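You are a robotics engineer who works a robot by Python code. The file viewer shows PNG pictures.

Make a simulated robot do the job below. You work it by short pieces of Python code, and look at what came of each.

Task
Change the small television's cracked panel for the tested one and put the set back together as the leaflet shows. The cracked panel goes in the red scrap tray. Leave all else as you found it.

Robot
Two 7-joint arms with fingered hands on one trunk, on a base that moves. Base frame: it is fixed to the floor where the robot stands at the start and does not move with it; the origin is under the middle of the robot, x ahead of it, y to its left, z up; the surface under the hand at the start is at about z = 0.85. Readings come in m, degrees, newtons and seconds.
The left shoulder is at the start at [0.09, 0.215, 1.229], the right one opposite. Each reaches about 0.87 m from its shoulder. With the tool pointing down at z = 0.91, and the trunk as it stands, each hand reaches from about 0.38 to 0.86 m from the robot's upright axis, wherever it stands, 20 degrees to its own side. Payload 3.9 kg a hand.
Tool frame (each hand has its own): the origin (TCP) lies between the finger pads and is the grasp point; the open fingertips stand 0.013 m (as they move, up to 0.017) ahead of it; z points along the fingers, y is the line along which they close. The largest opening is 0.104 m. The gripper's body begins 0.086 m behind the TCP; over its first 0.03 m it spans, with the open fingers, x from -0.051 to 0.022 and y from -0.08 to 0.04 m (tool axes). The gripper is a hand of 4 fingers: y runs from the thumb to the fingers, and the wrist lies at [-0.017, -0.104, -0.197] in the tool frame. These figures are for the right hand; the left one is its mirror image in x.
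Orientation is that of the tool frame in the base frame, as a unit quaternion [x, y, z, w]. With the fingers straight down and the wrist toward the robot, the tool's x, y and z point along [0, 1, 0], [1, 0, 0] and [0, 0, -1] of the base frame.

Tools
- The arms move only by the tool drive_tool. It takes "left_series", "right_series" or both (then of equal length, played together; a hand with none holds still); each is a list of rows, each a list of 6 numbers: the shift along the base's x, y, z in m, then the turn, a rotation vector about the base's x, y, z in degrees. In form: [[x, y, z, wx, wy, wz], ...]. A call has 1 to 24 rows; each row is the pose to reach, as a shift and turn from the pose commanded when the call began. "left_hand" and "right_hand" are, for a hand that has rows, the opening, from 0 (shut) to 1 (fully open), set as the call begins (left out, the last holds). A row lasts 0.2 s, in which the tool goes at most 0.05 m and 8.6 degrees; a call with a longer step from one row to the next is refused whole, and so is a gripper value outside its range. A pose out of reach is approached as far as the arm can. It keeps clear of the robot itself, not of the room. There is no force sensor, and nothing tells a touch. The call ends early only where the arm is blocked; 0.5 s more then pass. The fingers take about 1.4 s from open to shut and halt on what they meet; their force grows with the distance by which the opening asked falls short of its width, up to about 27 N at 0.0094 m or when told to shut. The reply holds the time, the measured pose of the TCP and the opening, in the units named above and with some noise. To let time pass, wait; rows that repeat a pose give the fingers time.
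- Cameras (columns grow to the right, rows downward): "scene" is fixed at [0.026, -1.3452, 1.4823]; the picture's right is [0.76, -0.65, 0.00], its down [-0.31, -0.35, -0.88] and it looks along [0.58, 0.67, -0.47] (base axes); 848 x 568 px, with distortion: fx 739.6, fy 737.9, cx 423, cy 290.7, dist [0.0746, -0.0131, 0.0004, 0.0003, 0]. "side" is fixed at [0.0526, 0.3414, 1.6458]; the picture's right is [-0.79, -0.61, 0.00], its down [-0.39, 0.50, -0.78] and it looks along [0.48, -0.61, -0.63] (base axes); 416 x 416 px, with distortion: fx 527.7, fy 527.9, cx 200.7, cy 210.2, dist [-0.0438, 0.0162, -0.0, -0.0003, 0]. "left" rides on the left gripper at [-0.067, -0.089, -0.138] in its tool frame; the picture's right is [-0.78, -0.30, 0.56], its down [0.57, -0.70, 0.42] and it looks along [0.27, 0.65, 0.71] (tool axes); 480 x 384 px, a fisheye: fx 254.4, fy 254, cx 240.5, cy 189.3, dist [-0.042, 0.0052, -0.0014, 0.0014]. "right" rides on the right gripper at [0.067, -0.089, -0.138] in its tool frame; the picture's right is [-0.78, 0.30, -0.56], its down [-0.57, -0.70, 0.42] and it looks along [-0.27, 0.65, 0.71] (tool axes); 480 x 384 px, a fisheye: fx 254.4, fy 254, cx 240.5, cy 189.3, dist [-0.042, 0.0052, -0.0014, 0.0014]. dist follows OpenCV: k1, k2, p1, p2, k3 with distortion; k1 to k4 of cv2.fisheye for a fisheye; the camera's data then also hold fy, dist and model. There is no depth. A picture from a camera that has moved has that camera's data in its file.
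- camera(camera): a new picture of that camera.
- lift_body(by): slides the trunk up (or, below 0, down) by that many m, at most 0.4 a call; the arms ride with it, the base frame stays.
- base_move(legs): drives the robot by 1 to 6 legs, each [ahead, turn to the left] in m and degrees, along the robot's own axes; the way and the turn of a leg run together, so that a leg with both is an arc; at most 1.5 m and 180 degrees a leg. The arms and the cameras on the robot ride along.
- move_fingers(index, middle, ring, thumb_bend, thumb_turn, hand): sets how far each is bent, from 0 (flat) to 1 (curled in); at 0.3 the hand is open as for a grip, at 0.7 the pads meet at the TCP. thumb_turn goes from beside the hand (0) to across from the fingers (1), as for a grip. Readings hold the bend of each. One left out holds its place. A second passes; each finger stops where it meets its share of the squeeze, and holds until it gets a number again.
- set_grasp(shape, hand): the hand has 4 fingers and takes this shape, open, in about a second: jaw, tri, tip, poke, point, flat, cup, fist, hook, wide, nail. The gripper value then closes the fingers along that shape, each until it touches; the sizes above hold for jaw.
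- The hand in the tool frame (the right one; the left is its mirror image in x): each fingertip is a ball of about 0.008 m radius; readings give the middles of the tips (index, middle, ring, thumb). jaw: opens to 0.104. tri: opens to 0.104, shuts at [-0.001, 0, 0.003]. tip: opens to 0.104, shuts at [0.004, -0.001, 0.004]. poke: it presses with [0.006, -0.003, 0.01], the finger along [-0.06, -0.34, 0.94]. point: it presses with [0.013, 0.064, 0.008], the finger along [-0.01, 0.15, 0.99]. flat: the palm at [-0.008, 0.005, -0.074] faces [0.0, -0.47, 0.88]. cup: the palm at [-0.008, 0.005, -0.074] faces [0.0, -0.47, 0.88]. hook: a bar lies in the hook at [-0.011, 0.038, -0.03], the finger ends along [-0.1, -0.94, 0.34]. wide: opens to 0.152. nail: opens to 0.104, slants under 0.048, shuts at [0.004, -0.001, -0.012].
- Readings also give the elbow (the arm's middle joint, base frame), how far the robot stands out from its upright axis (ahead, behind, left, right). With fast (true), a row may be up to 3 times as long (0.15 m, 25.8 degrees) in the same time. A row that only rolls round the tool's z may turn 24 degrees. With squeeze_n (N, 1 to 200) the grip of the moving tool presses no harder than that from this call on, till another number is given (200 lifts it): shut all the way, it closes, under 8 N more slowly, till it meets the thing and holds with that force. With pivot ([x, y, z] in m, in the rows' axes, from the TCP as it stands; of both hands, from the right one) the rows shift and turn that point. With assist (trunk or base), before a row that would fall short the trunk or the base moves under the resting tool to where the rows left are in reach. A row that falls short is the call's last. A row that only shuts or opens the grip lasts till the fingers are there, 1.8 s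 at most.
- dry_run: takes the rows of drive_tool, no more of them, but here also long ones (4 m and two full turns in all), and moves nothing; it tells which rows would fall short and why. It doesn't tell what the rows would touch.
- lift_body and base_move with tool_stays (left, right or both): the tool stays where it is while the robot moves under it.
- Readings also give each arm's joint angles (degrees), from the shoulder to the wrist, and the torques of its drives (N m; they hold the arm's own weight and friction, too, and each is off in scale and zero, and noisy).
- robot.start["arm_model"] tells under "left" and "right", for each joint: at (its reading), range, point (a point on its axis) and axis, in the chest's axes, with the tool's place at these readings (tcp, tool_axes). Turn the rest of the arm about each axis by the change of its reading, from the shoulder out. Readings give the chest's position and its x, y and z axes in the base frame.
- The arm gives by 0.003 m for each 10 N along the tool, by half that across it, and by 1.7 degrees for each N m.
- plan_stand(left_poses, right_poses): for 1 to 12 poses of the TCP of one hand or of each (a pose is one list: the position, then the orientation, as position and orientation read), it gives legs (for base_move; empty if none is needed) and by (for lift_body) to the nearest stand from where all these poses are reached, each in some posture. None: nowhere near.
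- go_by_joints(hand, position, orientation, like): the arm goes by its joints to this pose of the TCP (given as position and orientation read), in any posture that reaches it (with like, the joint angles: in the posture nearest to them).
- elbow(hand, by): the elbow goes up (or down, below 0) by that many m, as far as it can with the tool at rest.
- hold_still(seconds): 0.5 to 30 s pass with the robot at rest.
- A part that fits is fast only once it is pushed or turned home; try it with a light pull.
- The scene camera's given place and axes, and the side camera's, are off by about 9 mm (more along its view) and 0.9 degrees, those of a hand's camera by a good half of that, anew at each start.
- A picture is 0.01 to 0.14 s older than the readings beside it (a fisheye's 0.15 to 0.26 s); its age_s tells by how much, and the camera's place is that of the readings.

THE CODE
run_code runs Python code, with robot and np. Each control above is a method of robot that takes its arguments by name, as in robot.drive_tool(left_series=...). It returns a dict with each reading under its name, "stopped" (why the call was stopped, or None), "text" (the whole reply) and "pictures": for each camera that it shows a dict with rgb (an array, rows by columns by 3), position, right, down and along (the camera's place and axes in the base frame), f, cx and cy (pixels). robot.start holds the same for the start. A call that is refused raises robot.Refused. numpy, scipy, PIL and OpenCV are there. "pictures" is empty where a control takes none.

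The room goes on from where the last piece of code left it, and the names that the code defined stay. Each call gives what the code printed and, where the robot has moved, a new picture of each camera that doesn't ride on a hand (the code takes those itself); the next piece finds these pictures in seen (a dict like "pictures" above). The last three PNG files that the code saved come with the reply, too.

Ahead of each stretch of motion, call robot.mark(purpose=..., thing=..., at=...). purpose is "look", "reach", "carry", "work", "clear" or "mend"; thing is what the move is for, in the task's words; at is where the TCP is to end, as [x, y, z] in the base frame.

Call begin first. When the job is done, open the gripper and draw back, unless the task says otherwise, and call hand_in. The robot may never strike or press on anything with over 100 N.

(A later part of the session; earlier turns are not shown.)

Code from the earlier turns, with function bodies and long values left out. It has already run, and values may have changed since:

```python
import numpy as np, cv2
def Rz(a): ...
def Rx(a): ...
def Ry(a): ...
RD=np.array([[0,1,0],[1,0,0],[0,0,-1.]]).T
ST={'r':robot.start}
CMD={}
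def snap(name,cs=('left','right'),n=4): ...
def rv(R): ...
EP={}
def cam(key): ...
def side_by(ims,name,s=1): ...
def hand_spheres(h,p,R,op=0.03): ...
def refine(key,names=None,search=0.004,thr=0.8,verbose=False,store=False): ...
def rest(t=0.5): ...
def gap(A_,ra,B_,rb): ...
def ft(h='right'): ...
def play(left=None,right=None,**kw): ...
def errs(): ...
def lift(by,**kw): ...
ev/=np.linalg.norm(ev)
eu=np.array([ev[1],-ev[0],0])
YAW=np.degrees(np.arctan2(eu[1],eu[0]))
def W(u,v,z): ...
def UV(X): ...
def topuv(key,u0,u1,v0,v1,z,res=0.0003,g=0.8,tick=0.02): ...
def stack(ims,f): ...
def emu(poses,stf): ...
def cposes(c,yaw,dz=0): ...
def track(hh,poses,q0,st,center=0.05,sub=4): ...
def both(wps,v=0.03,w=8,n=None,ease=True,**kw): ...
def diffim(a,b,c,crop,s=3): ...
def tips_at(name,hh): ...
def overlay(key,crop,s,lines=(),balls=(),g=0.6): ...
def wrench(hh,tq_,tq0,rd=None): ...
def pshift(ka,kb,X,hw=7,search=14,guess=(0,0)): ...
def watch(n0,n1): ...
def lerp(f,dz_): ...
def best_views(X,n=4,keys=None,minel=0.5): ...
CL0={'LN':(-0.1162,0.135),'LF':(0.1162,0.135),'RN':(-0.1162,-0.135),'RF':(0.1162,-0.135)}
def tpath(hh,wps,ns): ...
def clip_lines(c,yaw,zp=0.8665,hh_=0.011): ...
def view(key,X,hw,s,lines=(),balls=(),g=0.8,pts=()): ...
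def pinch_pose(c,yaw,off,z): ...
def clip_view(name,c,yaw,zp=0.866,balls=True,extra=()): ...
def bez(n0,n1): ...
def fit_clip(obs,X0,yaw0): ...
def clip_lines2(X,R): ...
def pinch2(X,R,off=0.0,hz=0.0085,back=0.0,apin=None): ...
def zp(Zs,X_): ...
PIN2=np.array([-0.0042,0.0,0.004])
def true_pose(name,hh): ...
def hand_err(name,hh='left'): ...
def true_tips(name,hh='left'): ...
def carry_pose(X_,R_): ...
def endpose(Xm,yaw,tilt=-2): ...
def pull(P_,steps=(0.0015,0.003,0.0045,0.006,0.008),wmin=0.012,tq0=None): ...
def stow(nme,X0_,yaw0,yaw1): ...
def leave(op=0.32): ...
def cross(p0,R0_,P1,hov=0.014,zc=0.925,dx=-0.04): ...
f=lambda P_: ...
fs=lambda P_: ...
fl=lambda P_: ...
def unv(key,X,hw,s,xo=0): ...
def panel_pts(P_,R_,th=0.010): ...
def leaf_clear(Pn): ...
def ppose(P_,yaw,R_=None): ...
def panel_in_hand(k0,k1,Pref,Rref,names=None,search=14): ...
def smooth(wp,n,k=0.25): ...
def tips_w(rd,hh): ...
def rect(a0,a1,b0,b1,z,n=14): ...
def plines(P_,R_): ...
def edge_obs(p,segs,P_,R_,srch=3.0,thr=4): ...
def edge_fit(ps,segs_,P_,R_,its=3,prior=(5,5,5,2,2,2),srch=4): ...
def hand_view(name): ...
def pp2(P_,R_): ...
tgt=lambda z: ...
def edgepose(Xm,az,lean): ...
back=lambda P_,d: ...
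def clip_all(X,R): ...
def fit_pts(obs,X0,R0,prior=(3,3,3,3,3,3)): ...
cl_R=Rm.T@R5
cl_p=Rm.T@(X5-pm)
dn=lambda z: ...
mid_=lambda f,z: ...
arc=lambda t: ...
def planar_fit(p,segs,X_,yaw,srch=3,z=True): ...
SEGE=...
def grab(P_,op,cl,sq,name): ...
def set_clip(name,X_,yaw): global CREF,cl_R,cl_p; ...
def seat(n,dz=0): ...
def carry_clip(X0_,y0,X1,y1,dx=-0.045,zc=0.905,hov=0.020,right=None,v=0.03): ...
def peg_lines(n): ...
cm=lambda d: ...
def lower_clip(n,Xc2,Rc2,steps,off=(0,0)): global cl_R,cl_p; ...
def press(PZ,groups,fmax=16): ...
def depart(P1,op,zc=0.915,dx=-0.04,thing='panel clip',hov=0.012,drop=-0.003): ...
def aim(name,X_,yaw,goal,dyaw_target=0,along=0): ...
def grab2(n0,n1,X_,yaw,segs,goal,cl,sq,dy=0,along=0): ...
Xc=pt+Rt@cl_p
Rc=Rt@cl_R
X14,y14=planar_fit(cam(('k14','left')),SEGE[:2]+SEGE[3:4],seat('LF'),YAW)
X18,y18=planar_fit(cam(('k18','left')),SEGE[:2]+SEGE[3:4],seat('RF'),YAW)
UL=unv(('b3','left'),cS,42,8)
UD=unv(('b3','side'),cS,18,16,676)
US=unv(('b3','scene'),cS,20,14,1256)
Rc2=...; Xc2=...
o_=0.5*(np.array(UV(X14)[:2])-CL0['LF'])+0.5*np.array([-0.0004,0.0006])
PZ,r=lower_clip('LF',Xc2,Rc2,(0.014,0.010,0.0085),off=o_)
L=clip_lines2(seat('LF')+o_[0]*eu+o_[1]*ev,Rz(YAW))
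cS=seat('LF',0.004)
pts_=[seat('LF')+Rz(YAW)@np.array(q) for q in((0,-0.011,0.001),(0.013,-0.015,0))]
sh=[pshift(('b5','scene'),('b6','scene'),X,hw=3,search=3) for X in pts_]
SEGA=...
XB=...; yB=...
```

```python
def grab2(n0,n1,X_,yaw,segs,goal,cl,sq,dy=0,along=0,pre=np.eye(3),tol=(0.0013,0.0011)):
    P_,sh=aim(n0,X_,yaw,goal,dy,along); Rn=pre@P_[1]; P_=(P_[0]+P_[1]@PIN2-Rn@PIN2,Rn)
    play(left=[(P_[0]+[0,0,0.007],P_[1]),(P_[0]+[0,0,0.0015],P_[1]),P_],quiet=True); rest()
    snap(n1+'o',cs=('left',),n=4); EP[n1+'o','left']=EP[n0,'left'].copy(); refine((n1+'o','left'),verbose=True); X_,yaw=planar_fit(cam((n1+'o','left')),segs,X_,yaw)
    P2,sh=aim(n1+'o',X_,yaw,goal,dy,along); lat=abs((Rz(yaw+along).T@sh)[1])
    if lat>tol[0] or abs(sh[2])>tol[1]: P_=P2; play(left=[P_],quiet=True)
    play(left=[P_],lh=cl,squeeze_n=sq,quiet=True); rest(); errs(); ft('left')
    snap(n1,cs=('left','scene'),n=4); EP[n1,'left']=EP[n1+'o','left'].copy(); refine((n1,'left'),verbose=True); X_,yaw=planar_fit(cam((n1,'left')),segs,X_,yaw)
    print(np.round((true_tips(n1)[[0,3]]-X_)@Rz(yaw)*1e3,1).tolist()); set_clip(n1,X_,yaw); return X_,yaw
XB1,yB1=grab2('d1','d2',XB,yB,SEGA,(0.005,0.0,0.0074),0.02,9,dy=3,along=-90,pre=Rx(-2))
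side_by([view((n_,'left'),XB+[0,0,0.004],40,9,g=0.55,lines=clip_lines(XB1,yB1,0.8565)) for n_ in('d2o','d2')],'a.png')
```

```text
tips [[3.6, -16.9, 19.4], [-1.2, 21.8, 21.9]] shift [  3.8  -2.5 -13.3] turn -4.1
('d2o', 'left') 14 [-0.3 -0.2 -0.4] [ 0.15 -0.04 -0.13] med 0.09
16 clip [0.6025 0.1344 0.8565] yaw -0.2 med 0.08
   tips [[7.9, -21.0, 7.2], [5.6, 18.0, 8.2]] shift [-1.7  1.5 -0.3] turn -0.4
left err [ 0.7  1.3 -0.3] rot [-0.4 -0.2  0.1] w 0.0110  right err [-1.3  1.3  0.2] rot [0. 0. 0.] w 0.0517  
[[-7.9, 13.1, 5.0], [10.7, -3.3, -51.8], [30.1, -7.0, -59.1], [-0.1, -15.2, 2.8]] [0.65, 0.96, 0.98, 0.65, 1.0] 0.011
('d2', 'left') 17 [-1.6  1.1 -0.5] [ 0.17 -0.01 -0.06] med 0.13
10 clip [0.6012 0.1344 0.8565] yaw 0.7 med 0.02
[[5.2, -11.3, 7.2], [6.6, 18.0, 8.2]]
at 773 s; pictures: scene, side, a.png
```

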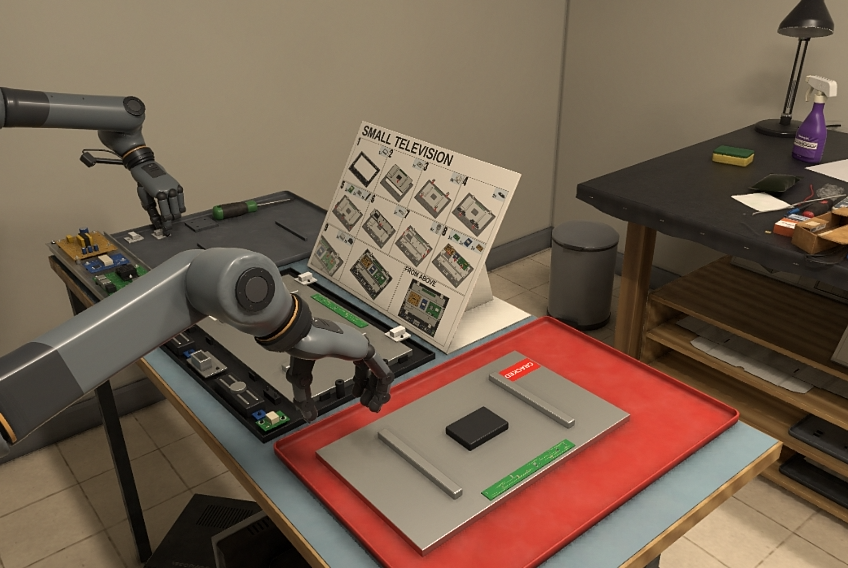

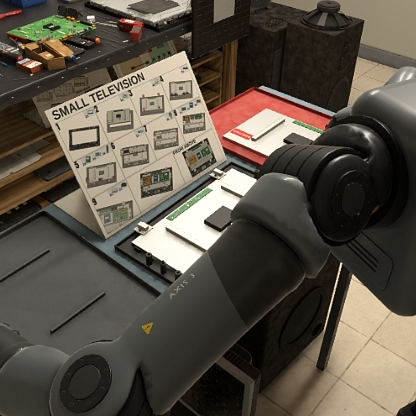

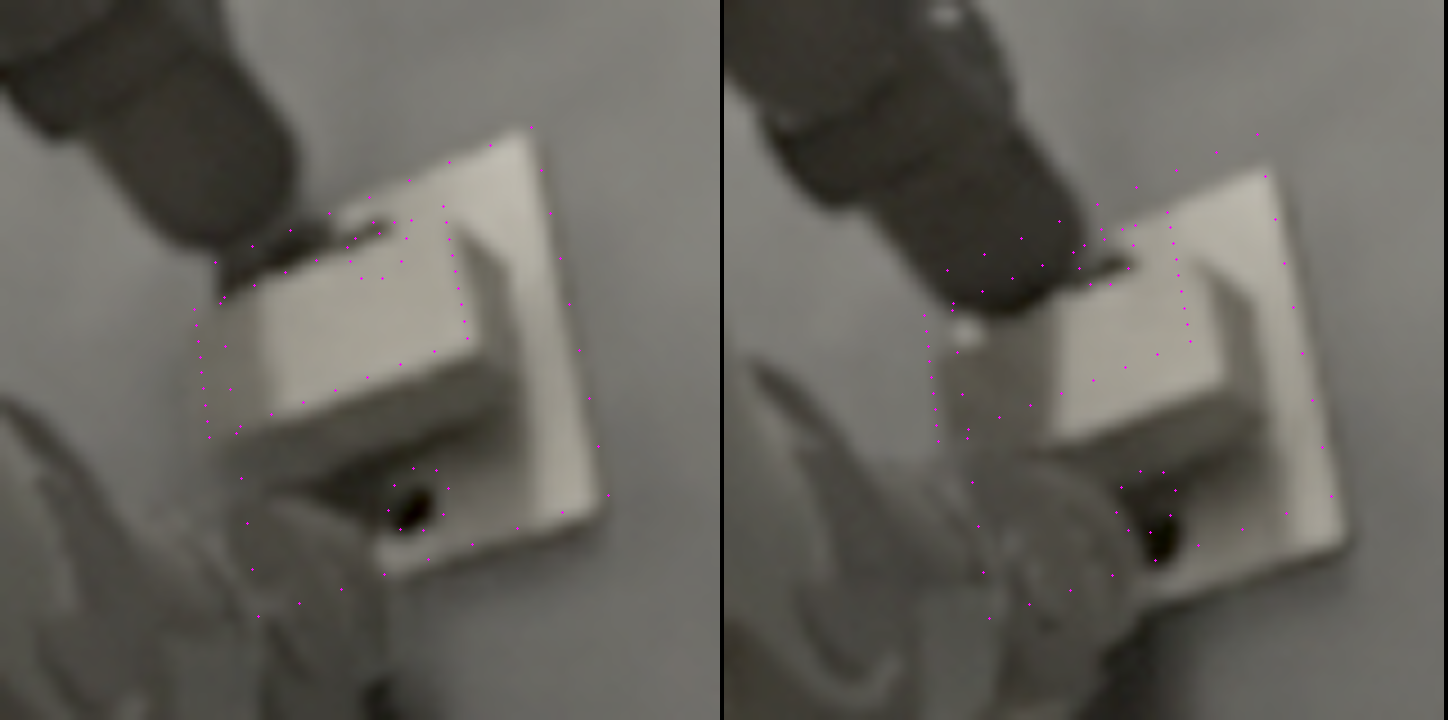

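```python
k=('d2','left'); XB1,yB1=planar_fit(cam(k),SEGA,XB1+[0,0.003,0],yB1)
print(np.round((true_tips('d2')[[0,3]]-XB1)@Rz(yB1)*1e3,1).tolist()); set_clip('d2',XB1,yB1)
for n_,s_ in(('k23','RN'),('k2','LN'),('k1','LN')):
    refine((n_,'left')); X_,y_=planar_fit(cam((n_,'left')),SEGA,seat(s_),YAW); print(n_,s_,UV(X_))
side_by([view(k,XB+[0,0,0.004],40,9,g=0.55,lines=clip_lines(XB1,yB1,0.8565)),view(('k23','left'),seat('RN',0.004),40,9,g=0.55,lines=clip_lines(seat('RN'),YAW,0.866)),view(('k2','left'),seat('LN',0.004),40,9,g=0.55,lines=clip_lines(seat('LN'),YAW,0.866))],'a.png',0.85)
```

```text
16 clip [0.6012 0.1375 0.8565] yaw 0.7 med 0.09
[[5.2, -14.5, 7.2], [6.6, 14.9, 8.2]]
16 clip [ 0.4505 -0.5428  0.866 ] yaw 1.4 med 0.3
k23 RN [-0.1151 -0.1349  0.866 ]
16 clip [ 0.4584 -0.2716  0.866 ] yaw -1.3 med 0.11
k2 LN [-0.1148  0.1364  0.866 ]
16 clip [ 0.4579 -0.2719  0.866 ] yaw -0.9 med 0.09
k1 LN [-0.1153  0.136   0.866 ]
at 773 s; pictures: a.png
```

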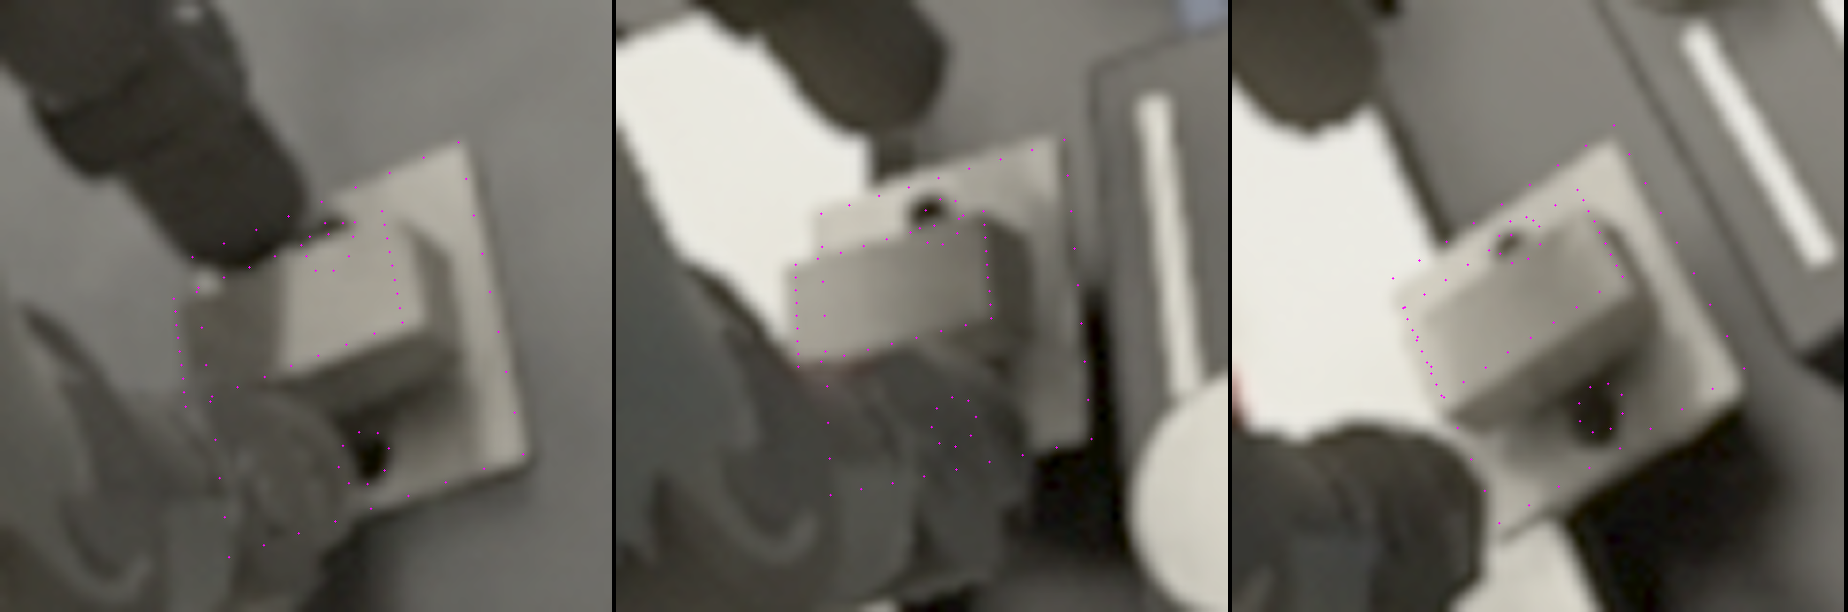

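```python
S=carry_clip(XB1,yB1,seat('RN'),YAW,dx=0.035,zc=0.90,hov=0.020)
print(min(gap(*hand_spheres('left',*a_),*hand_spheres('right',*CMD['right'])) for a_ in S))
print([np.round(p_+R_@cl_p,3).tolist() for p_,R_ in S[::2]])
robot.mark(purpose='carry',thing='panel clip, to the near right seat',at=[float(v) for v in carry_pose(seat('RN'),Rz(YAW))[0]])
r=play(left=S,quiet=True); rest(); errs(); ft('left')
snap('d3',cs=('left','right','scene'),n=5)
for h_ in('left','right'): refine(('d3',h_),verbose=True)
pt,Rt=true_pose('d3','left'); Xc=pt+Rt@cl_p; Rc=Rt@cl_R; print(UV(Xc),rv(Rz(-YAW)@Rc))
L=clip_lines2(Xc,Rc)+peg_lines('RN'); cS=seat('RN',0.011)
side_by([view(('d3','left'),cS,42,8,lines=L,g=0.45),view(('d3','right'),cS,32,10,lines=L,g=0.45),view(('d3','scene'),cS,24,12,lines=L,g=0.45)],'a.png')
```

```text
24 leaflet 0.137 every row is in reach
 step 0.039
0.10940367873562054
[[0.601, 0.138, 0.859], [0.601, 0.132, 0.885], [0.596, 0.062, 0.901], [0.59, -0.013, 0.904], [0.581, -0.089, 0.904], [0.568, -0.164, 0.904], [0.551, -0.238, 0.904], [0.532, -0.311, 0.904], [0.509, -0.383, 0.903], [0.483, -0.455, 0.901], [0.456, -0.527, 0.897], [0.449, -0.543, 0.889]]
left err [-0.5  0.3  0.4] rot [-0.2 -0.1 -0. ] w 0.0111  right err [-1.2  1.2  0.1] rot [0. 0. 0.] w 0.0517  
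[[-7.9, 13.1, 5.0], [10.6, -2.1, -57.1], [29.9, -4.2, -64.1], [0.2, -14.5, 3.4]] [0.65, 1.0, 1.0, 0.65, 1.0] 0.0111
('d3', 'left') 2 [-0.6 -1.3  0.2] [-0.02  0.03 -0.06] med 0.08
('d3', 'right') few 1
[-0.1174 -0.1362  0.8865] [-0.1720686  -0.1172007  -0.07865768]
at 779 s; pictures: scene, side, a.png
```

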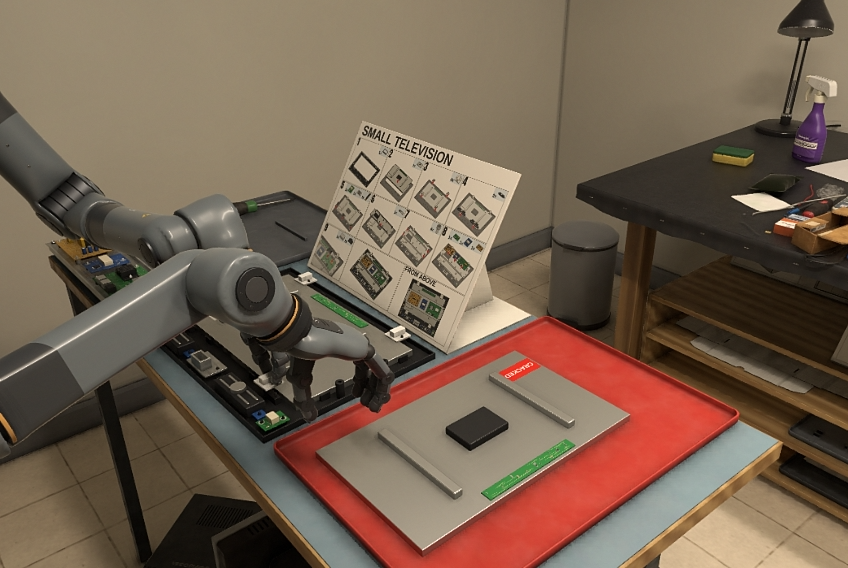

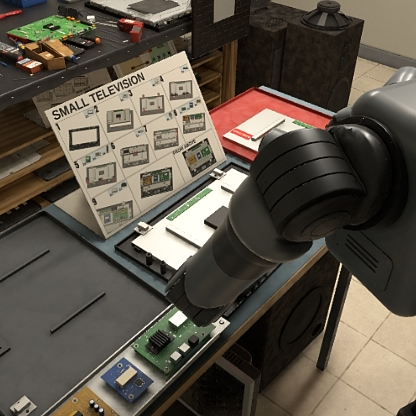

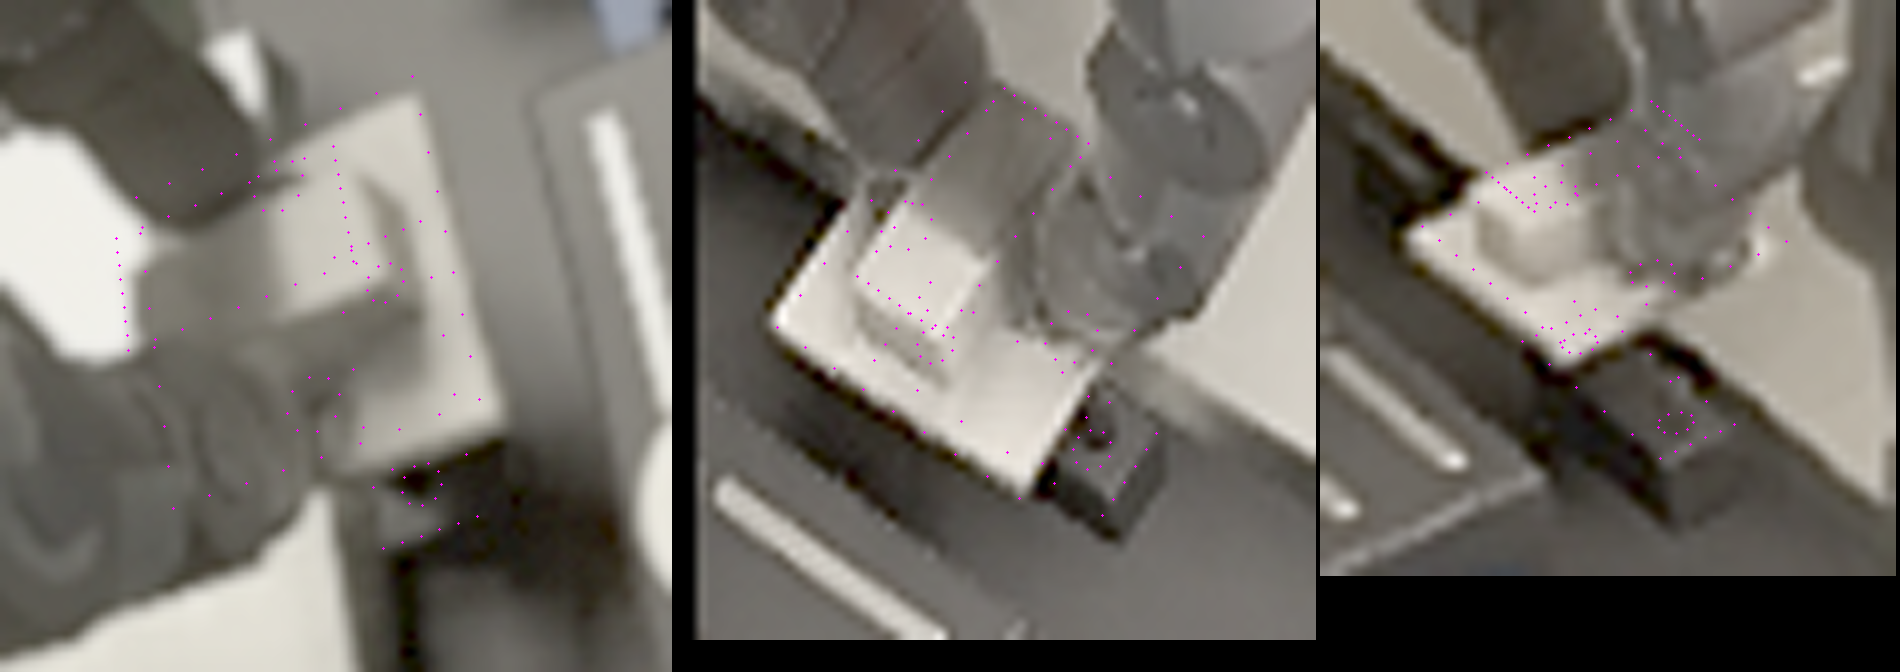

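```python
UL=unv(('d3','left'),cS,42,8); UR=unv(('d3','right'),cS,32,10,676); US=unv(('d3','scene'),cS,24,12,1320)
sub=lambda d,o:{n:(q[0]-o[0],q[1]-o[1]) for n,q in d.items()}
Xc2,Rc2=fit_pts([(UL,cm(sub({'p--':(415,96),'p-+':(503,415),'h-+':(392,295),'h--':(365,180),'h+-':(135,270)},(-3,-2))),1.2),(UR,cm(sub({'p-+':(771,318),'p--':(1025,487),'h-+':(855,272),'h--':(942,332),'h++':(993,80),'h+-':(1085,140)},(8,-12))),1.2),(US,cm(sub({'p-+':(1408,238),'p--':(1562,361),'h--':(1540,222)},(4,4))),0.8)],Xc,Rc)
print(UV(Xc2),np.round(rv(Rz(-YAW)@Rc2),1))
PZ,r=lower_clip('RN',Xc2,Rc2,(0.015,0.010,0.0085)); rest(); errs(); TQL=np.array(ST['r']['left_joint torques'])
snap('d4',cs=('left','right','scene'),n=5); refine(('d4','left'),verbose=True)
L=clip_lines2(seat('RN',0.0085),Rz(YAW))+peg_lines('RN')[22:]; cS=seat('RN',0.006)
side_by([view(('d4','left'),cS,40,8,lines=L,g=0.5),view(('d4','right'),cS,30,11,lines=L,g=0.5),view(('d4','scene'),cS,22,13,lines=L,g=0.5)],'a.png')
```

```text
shift [-0.4  2.2 -2.6] rot [-0.9  2.2  2.2] rms px 0.78
[-0.1178 -0.134   0.8839] [-1.1  2.   2.1]
left err [-0.6  0.6  0.1] rot [-0.1  0.  -0.2] w 0.0111  right err [-1.3  1.2  0.1] rot [0. 0. 0.] w 0.0517  
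('d4', 'left') 2 [-0.5 -1.  -0.4] [ 0.02  0.04 -0.08] med 0.14
at 780 s; pictures: scene, side, a.png
```

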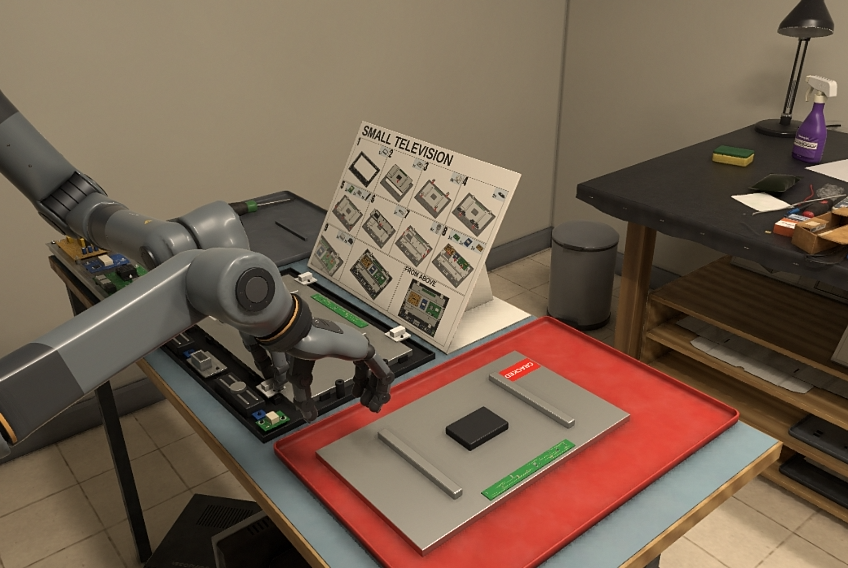

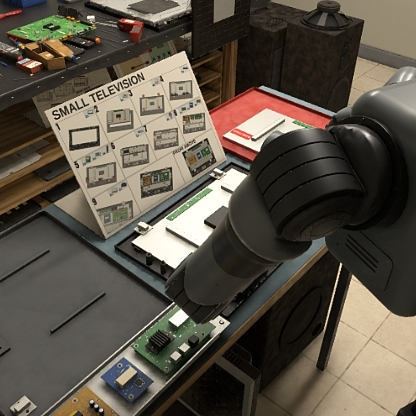

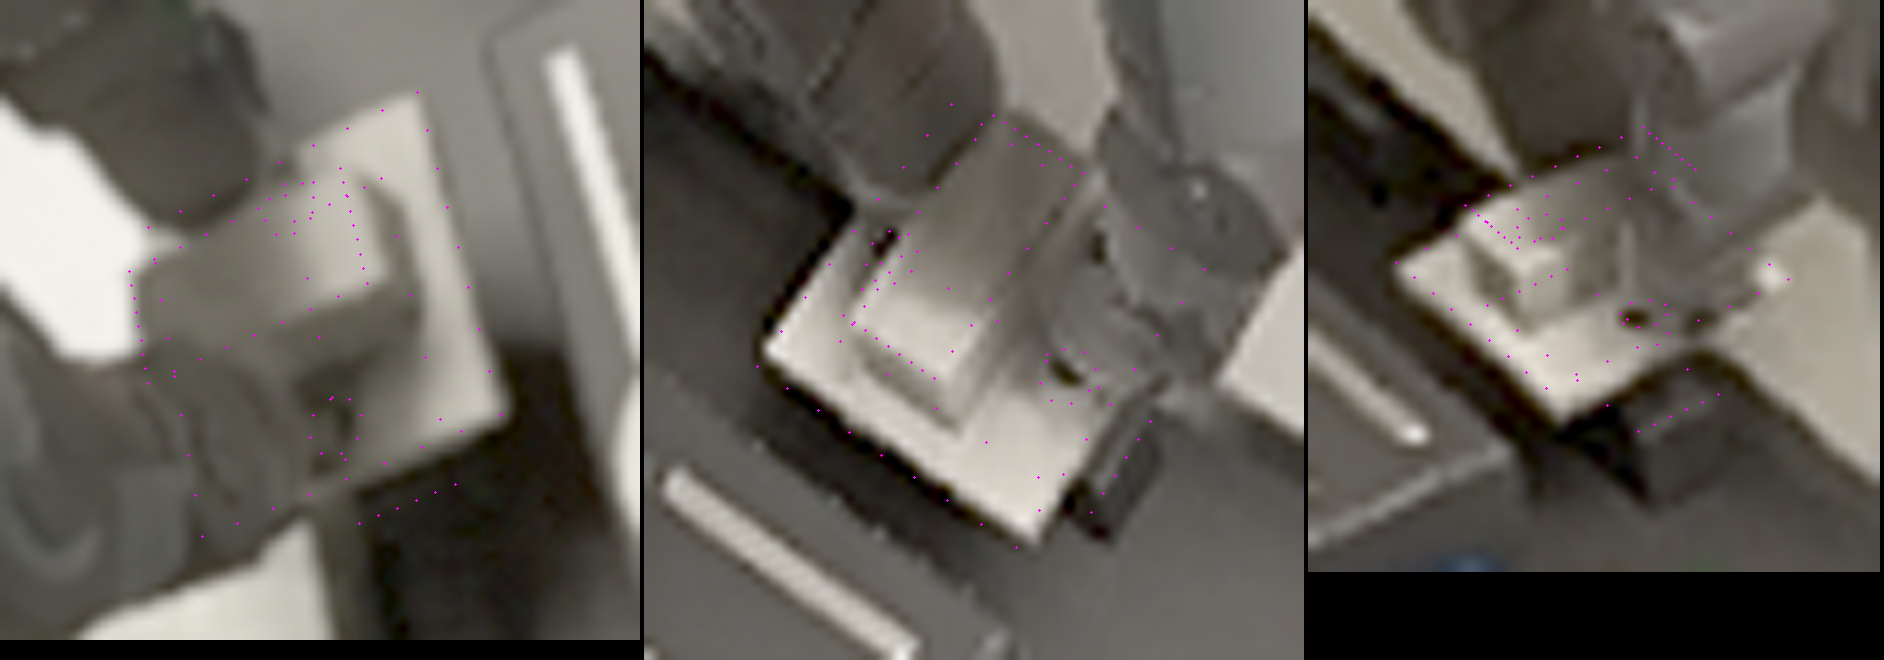

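```python
robot.mark(purpose='work',thing='panel clip, press it home',at=[float(v) for v in PZ(-0.003)[0]])
press(PZ,[(0.0055,0.003),(0.0005,-0.002),(-0.005,-0.0075)])
snap('d5',cs=('left','right','scene'),n=5); refine(('d5','left'),verbose=True)
cS=seat('RN',0.003)
pts_=[seat('RN')+Rz(YAW)@np.array(q) for q in((-0.015,-0.016,0),(-0.015,0.016,0))]
print([pshift(('k12','scene'),('d5','scene'),X,hw=3,search=3) for X in pts_])
side_by([view(('d5','right'),cS,30,10,g=0.55),view(('d5','scene'),cS,20,14,g=0.55),view(('k12','scene'),cS,20,14,g=0.55)],'a.png')
```

```text
0.003 err [-0.4  0.6 -1.1] [-1.6  3.5  1. ] w 0.0111 [[-8.2, 14.2, 3.9], [0.2, -13.6, 2.8]]
   -0.002 err [-0.7  0.4  0.3] [-2.3  3.3 -1.8] w 0.0113 [[-8.2, 14.2, 3.9], [0.4, -15.8, 3.8]]
   -0.0075 err [-0.7 -0.1  5.3] [ -0.3  -2.3 -13.3] w 0.0118 [[-8.0, 12.7, 4.6], [0.4, -15.8, 3.8]]
('d5', 'left') few 1
[(array([-0.02,  0.16]), 0.99), (array([ 0.03, -0.01]), 0.99)]
at 782 s; pictures: scene, side, a.png
```

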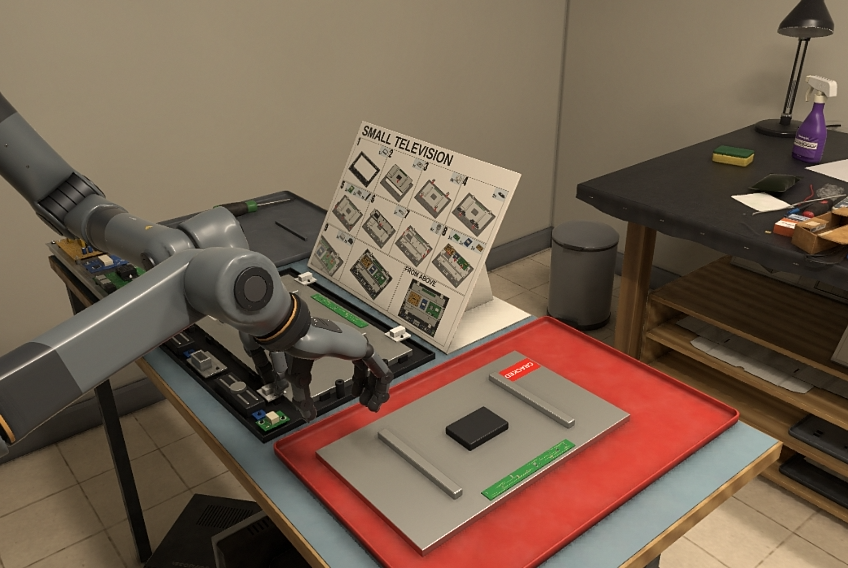

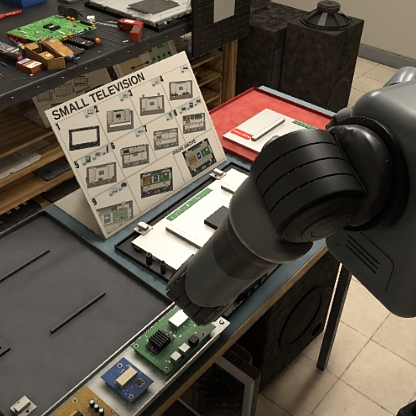

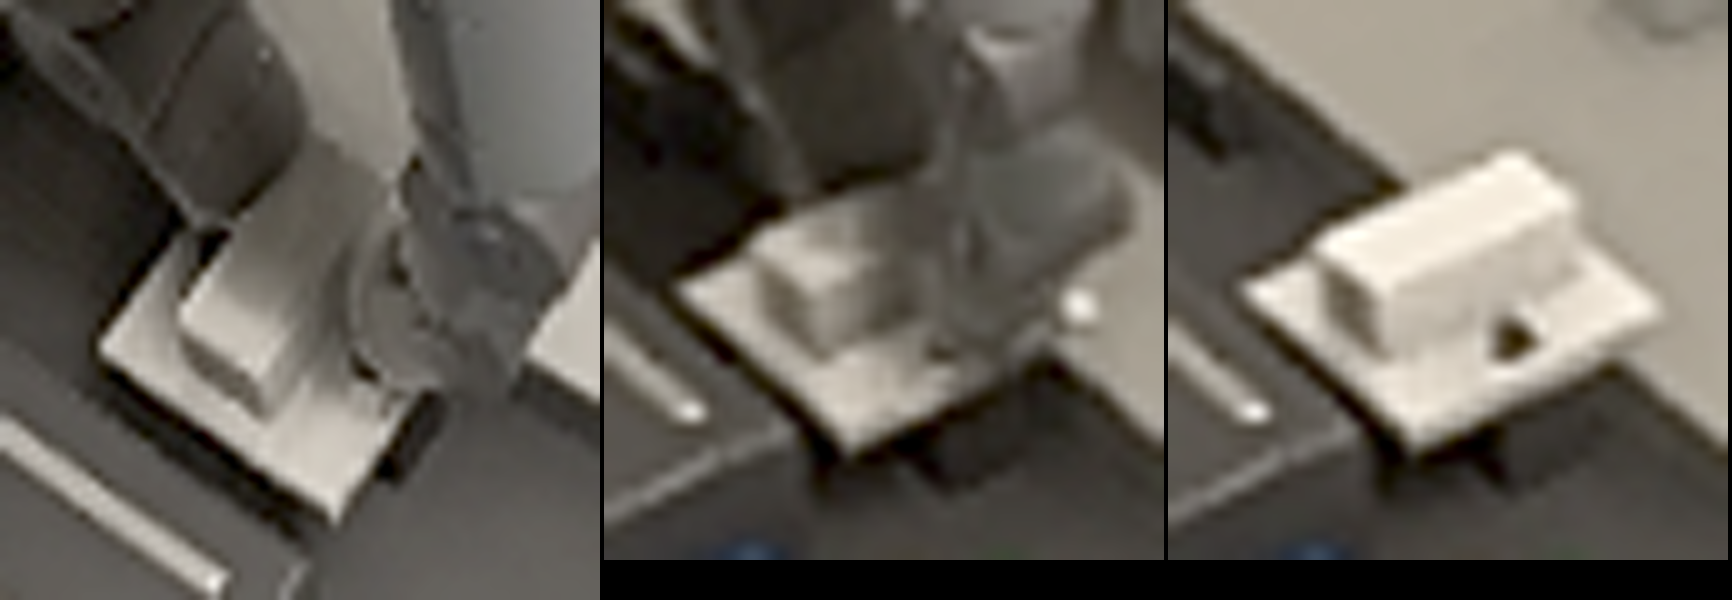

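```python
robot.mark(purpose='work',thing='panel clip, light pull to check it',at=[float(v) for v in PZ(0.003)[0]])
press(PZ,[(-0.003,0.0,0.003)]); rest()
snap('d6',cs=('left','right','scene'),n=5)
sh=[pshift(('d5','scene'),('d6','scene'),X,hw=3,search=3) for X in pts_]; print(sh,[pshift(('d5','right'),('d6','right'),X,hw=4,search=3) for X in pts_])
XDc=np.array([0.5505,0.159,0.8565]); yD=90
RDc=Ry(2)@Rz(yD-90+15)@RD; THB=np.array([-0.0005,-0.0202,0.0026])
PA=(np.array([0.5366,0.159,0.8705])-RDc@THB,RDc)
if abs(sh[0][0][1])<0.3:
    ok=depart(PA,0.22,dx=0.03,hov=0.016)
    snap('e1',cs=('left','scene'),n=4); k=('e1','left'); refine(k,verbose=True); print(hand_err('e1'))
    XDc,yD=planar_fit(cam(k),SEGA,XDc,yD); print(np.round((true_tips('e1')[[0,3]]-XDc)@Rz(yD)*1e3,1))
    side_by([view(k,XDc+[0,0,0.004],60,7,g=0.55,lines=clip_lines(XDc,yD,0.8565)),view(('e1','scene'),XDc+[0,0,0.025],36,12,g=0.55,balls=true_tips('e1')[[0,3]])],'a.png')
```

```text
0.003 err [-0.8  0.3 -0.7] [0.2 0.8 0.6] w 0.0112 [[-8.0, 12.7, 4.6], [0.4, -15.8, 3.8]]
[(array([-0.04, -2.01]), 0.99), (array([-0.1 , -1.76]), 0.98)] [(array([-1.06, -2.44]), 0.98), (array([-1.14, -2.24]), 0.98)]
at 784 s; pictures: scene, side
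```

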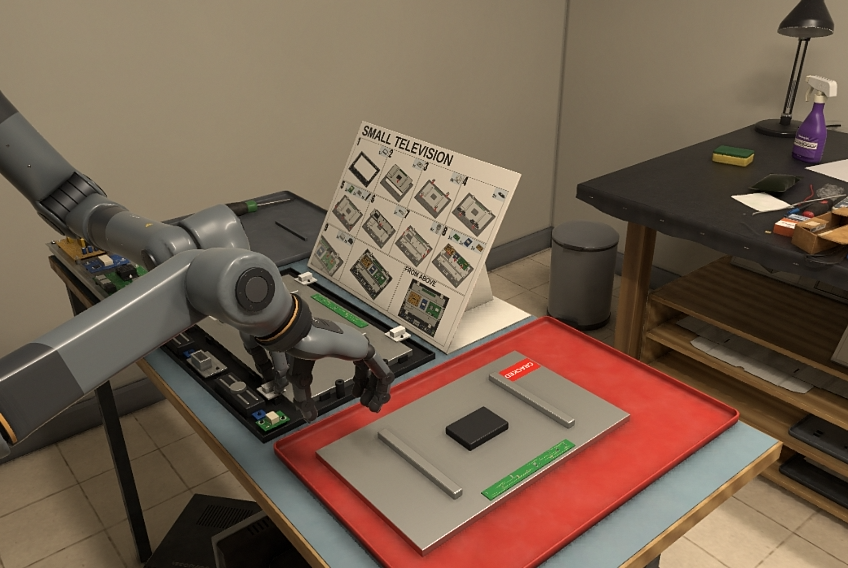

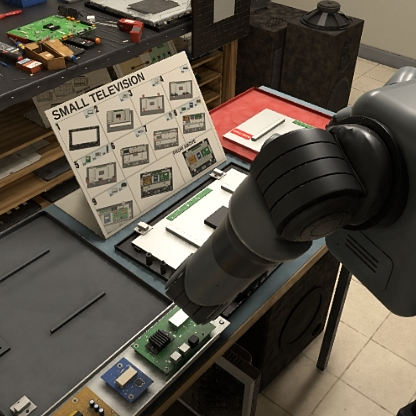

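```python
robot.mark(purpose='work',thing='panel clip, lift it clear and press it home again',at=[float(v) for v in PZ(-0.003)[0]])
press(PZ,[(0.009,0.014,0.014,0.009,0.005),(0.002,-0.0005,-0.002)])
snap('d7',cs=('left','right','scene'),n=4); print([pshift(('d5','scene'),('d7','scene'),X,hw=3,search=3) for X in pts_])
PZ0=PZ; PZ=lambda dz:(PZ0(dz)[0]+0.0036*eu,PZ0(dz)[1])
r=play(left=[PZ0(-0.0005)],lh=0.21,quiet=True)
r=play(left=[PZ(0.0003)],quiet=True)
r=play(left=[PZ(0.0003)],lh=0.02,squeeze_n=9,quiet=True); rest(); errs(); ft('left')
snap('d8',cs=('left','right','scene'),n=4)
refine(('d8','left'),verbose=True); print(np.round((true_tips('d8')[[0,3]]-seat('RN'))@Rz(YAW)*1e3,1))
side_by([view((n_,'right'),cS+0.004*eu,30,10,g=0.5) for n_ in('d7','d8')]+[view(('d8','left'),cS,40,8,g=0.5)],'a.png')
```

```text
0.005 err [ 0.3  1.  -0.8] [-0.9  0.1 -1.3] w 0.0112 [[-8.0, 12.7, 4.6], [0.4, -15.8, 3.8]]
   -0.002 err [0.1 0.2 0.8] [-0.8  1.  -3.5] w 0.0112 [[-8.0, 12.7, 4.6], [0.4, -15.8, 3.8]]
[(array([-0.02, -0.96]), 0.99), (array([ 0.11, -0.6 ]), 0.99)]
left err [-1.7  0.4 -0.5] rot [-0.1  0.  -0.1] w 0.0107  right err [-0.1  0.6  0.2] rot [0. 0. 0.] w 0.0517  
[[-8.2, 9.8, 3.5], [12.1, -2.9, -54.2], [29.7, -6.9, -62.1], [-0.1, -15.0, 3.0]] [0.7, 0.99, 1.0, 0.65, 1.0] 0.0107
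('d8', 'left') few 1
[[  6.9 -12.3  10.4]
 [ 10.3  13.6  10.5]]
at 789 s; pictures: scene, side, a.png
```

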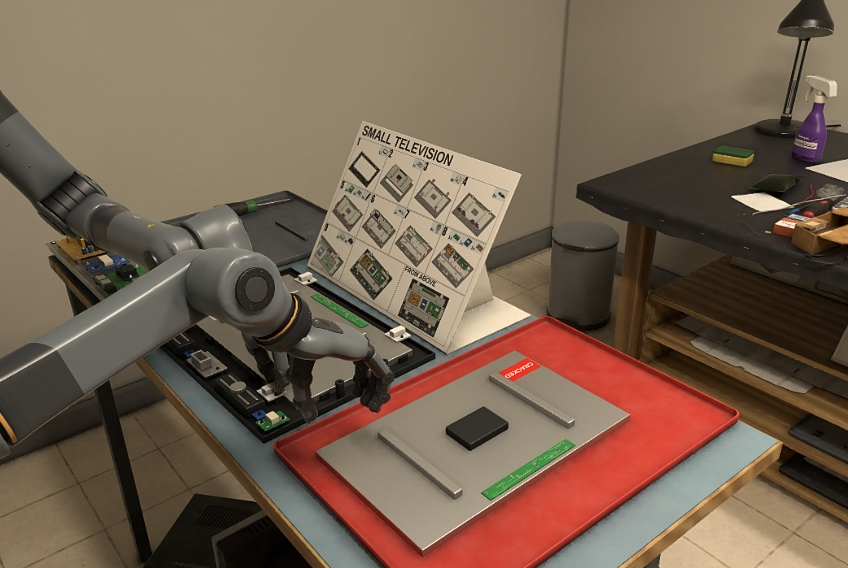

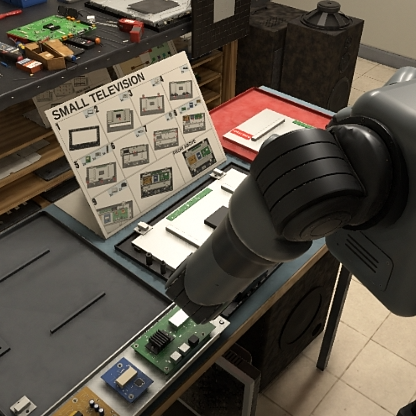

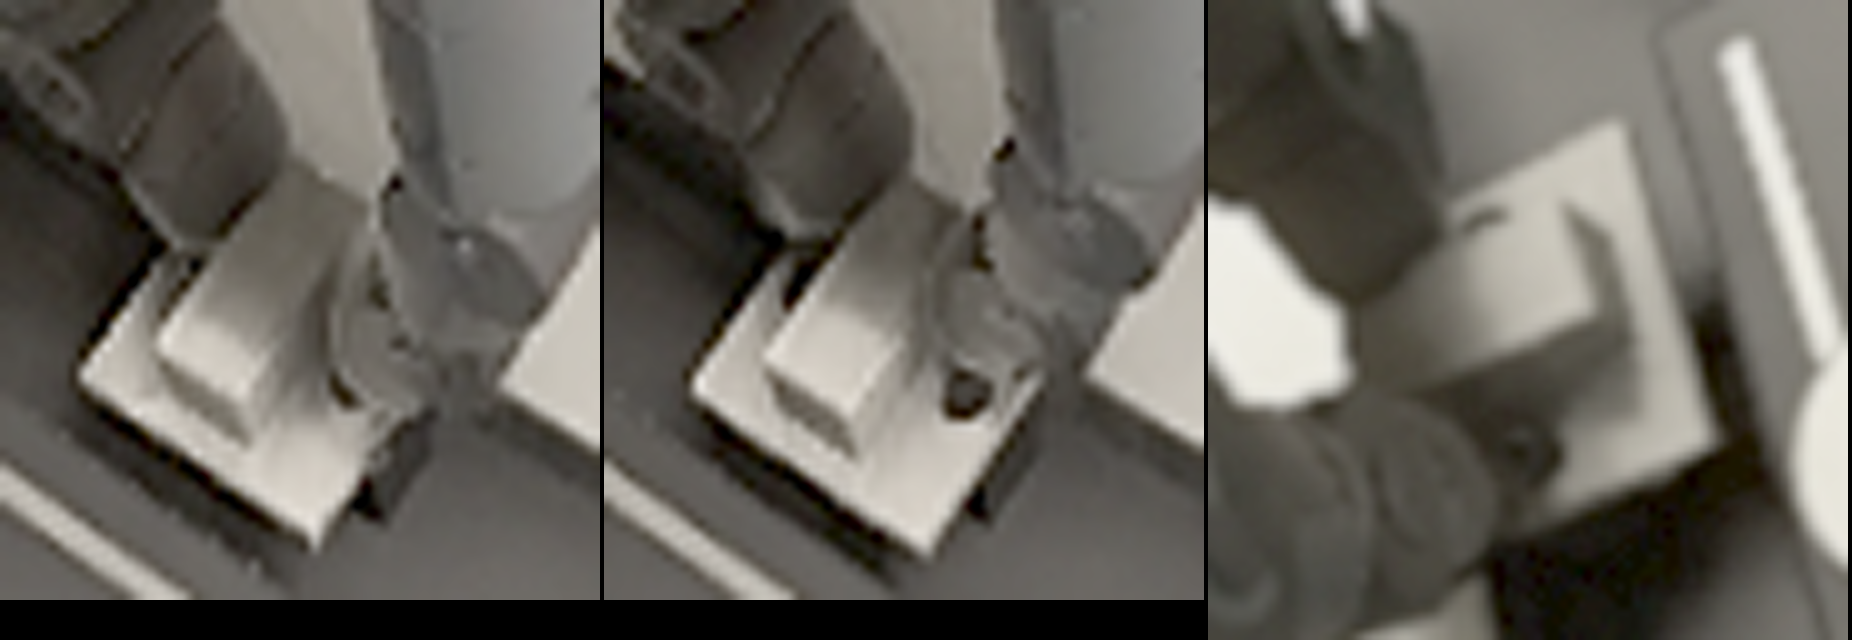

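```python
press(PZ,[(-0.002,-0.0045),(-0.007,),(-0.009,)],fmax=14)
snap('d9',cs=('left','right','scene'),n=4); print([pshift(('d5','scene'),('d9','scene'),X,hw=3,search=3) for X in pts_])
side_by([view((n_,'right'),cS+0.004*eu,30,10,g=0.5) for n_ in('d8','d9')]+[view(('d9','left'),cS,40,8,g=0.5)],'a.png')
```

```text
-0.0045 err [-0.5 -0.3  4. ] [ 0.7  0.2 -8.9] w 0.0109 [[-7.5, 9.1, 3.3], [-0.1, -15.0, 3.0]]
   -0.007 err [-0.4 -1.6  5.5] [  1.3  -4.4 -13.2] w 0.0112 [[-7.1, 7.3, 2.8], [0.5, -15.7, 2.8]]
   -0.009 err [-0.4 -1.8  7.3] [  1.2  -3.9 -15.5] w 0.0113 [[-7.1, 7.3, 2.8], [0.5, -15.7, 2.8]]
[(array([ 0.12, -0.06]), 1.0), (array([-0.05, -0.  ]), 1.0)]
at 791 s; pictures: scene, side, a.png
```

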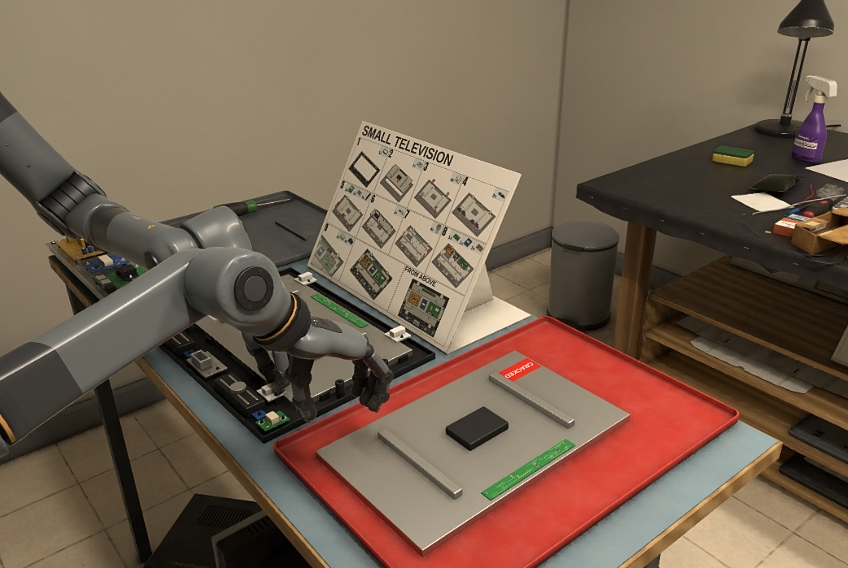

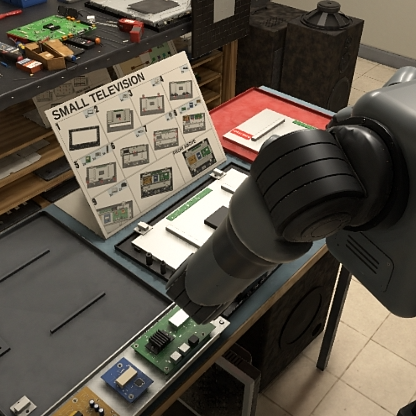

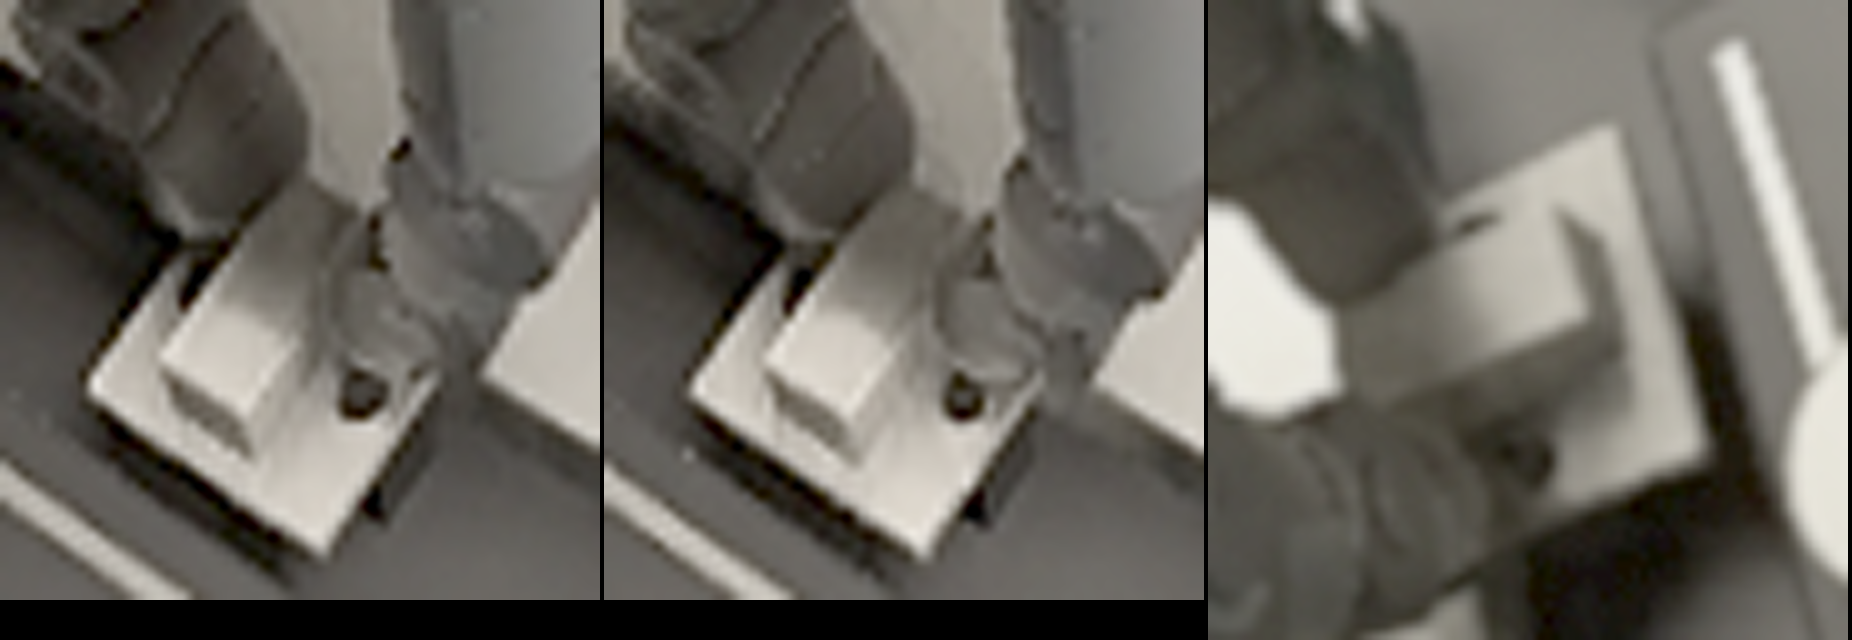

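```python
robot.mark(purpose='work',thing='panel clip, light pull to check it',at=[float(v) for v in PZ(0.003)[0]])
press(PZ,[(-0.004,-0.0005,0.0015),(0.003,)]); rest()
snap('d10',cs=('left','right','scene'),n=4); sh=[pshift(('d9','scene'),('d10','scene'),X,hw=3,search=3) for X in pts_]; print(sh)
side_by([view((n_,'right'),cS+0.004*eu,30,10,g=0.5) for n_ in('d9','d10')]+[view(('d10','left'),cS,40,8,g=0.5)],'a.png')
```

```text
0.0015 err [-1.5 -0.5 -1.2] [0.4 4.4 5.2] w 0.0108 [[-8.3, 9.1, 3.2], [1.5, -16.1, 3.2]]
   0.003 err [-1.1 -1.  -2.2] [1.  4.6 6.7] w 0.0095 [[-6.6, 8.6, 2.6], [0.1, -14.7, 3.3]]
[(array([-0.1 , -1.92]), 0.99), (array([ 0.26, -1.51]), 0.98)]
at 793 s; pictures: scene, side, a.png
```

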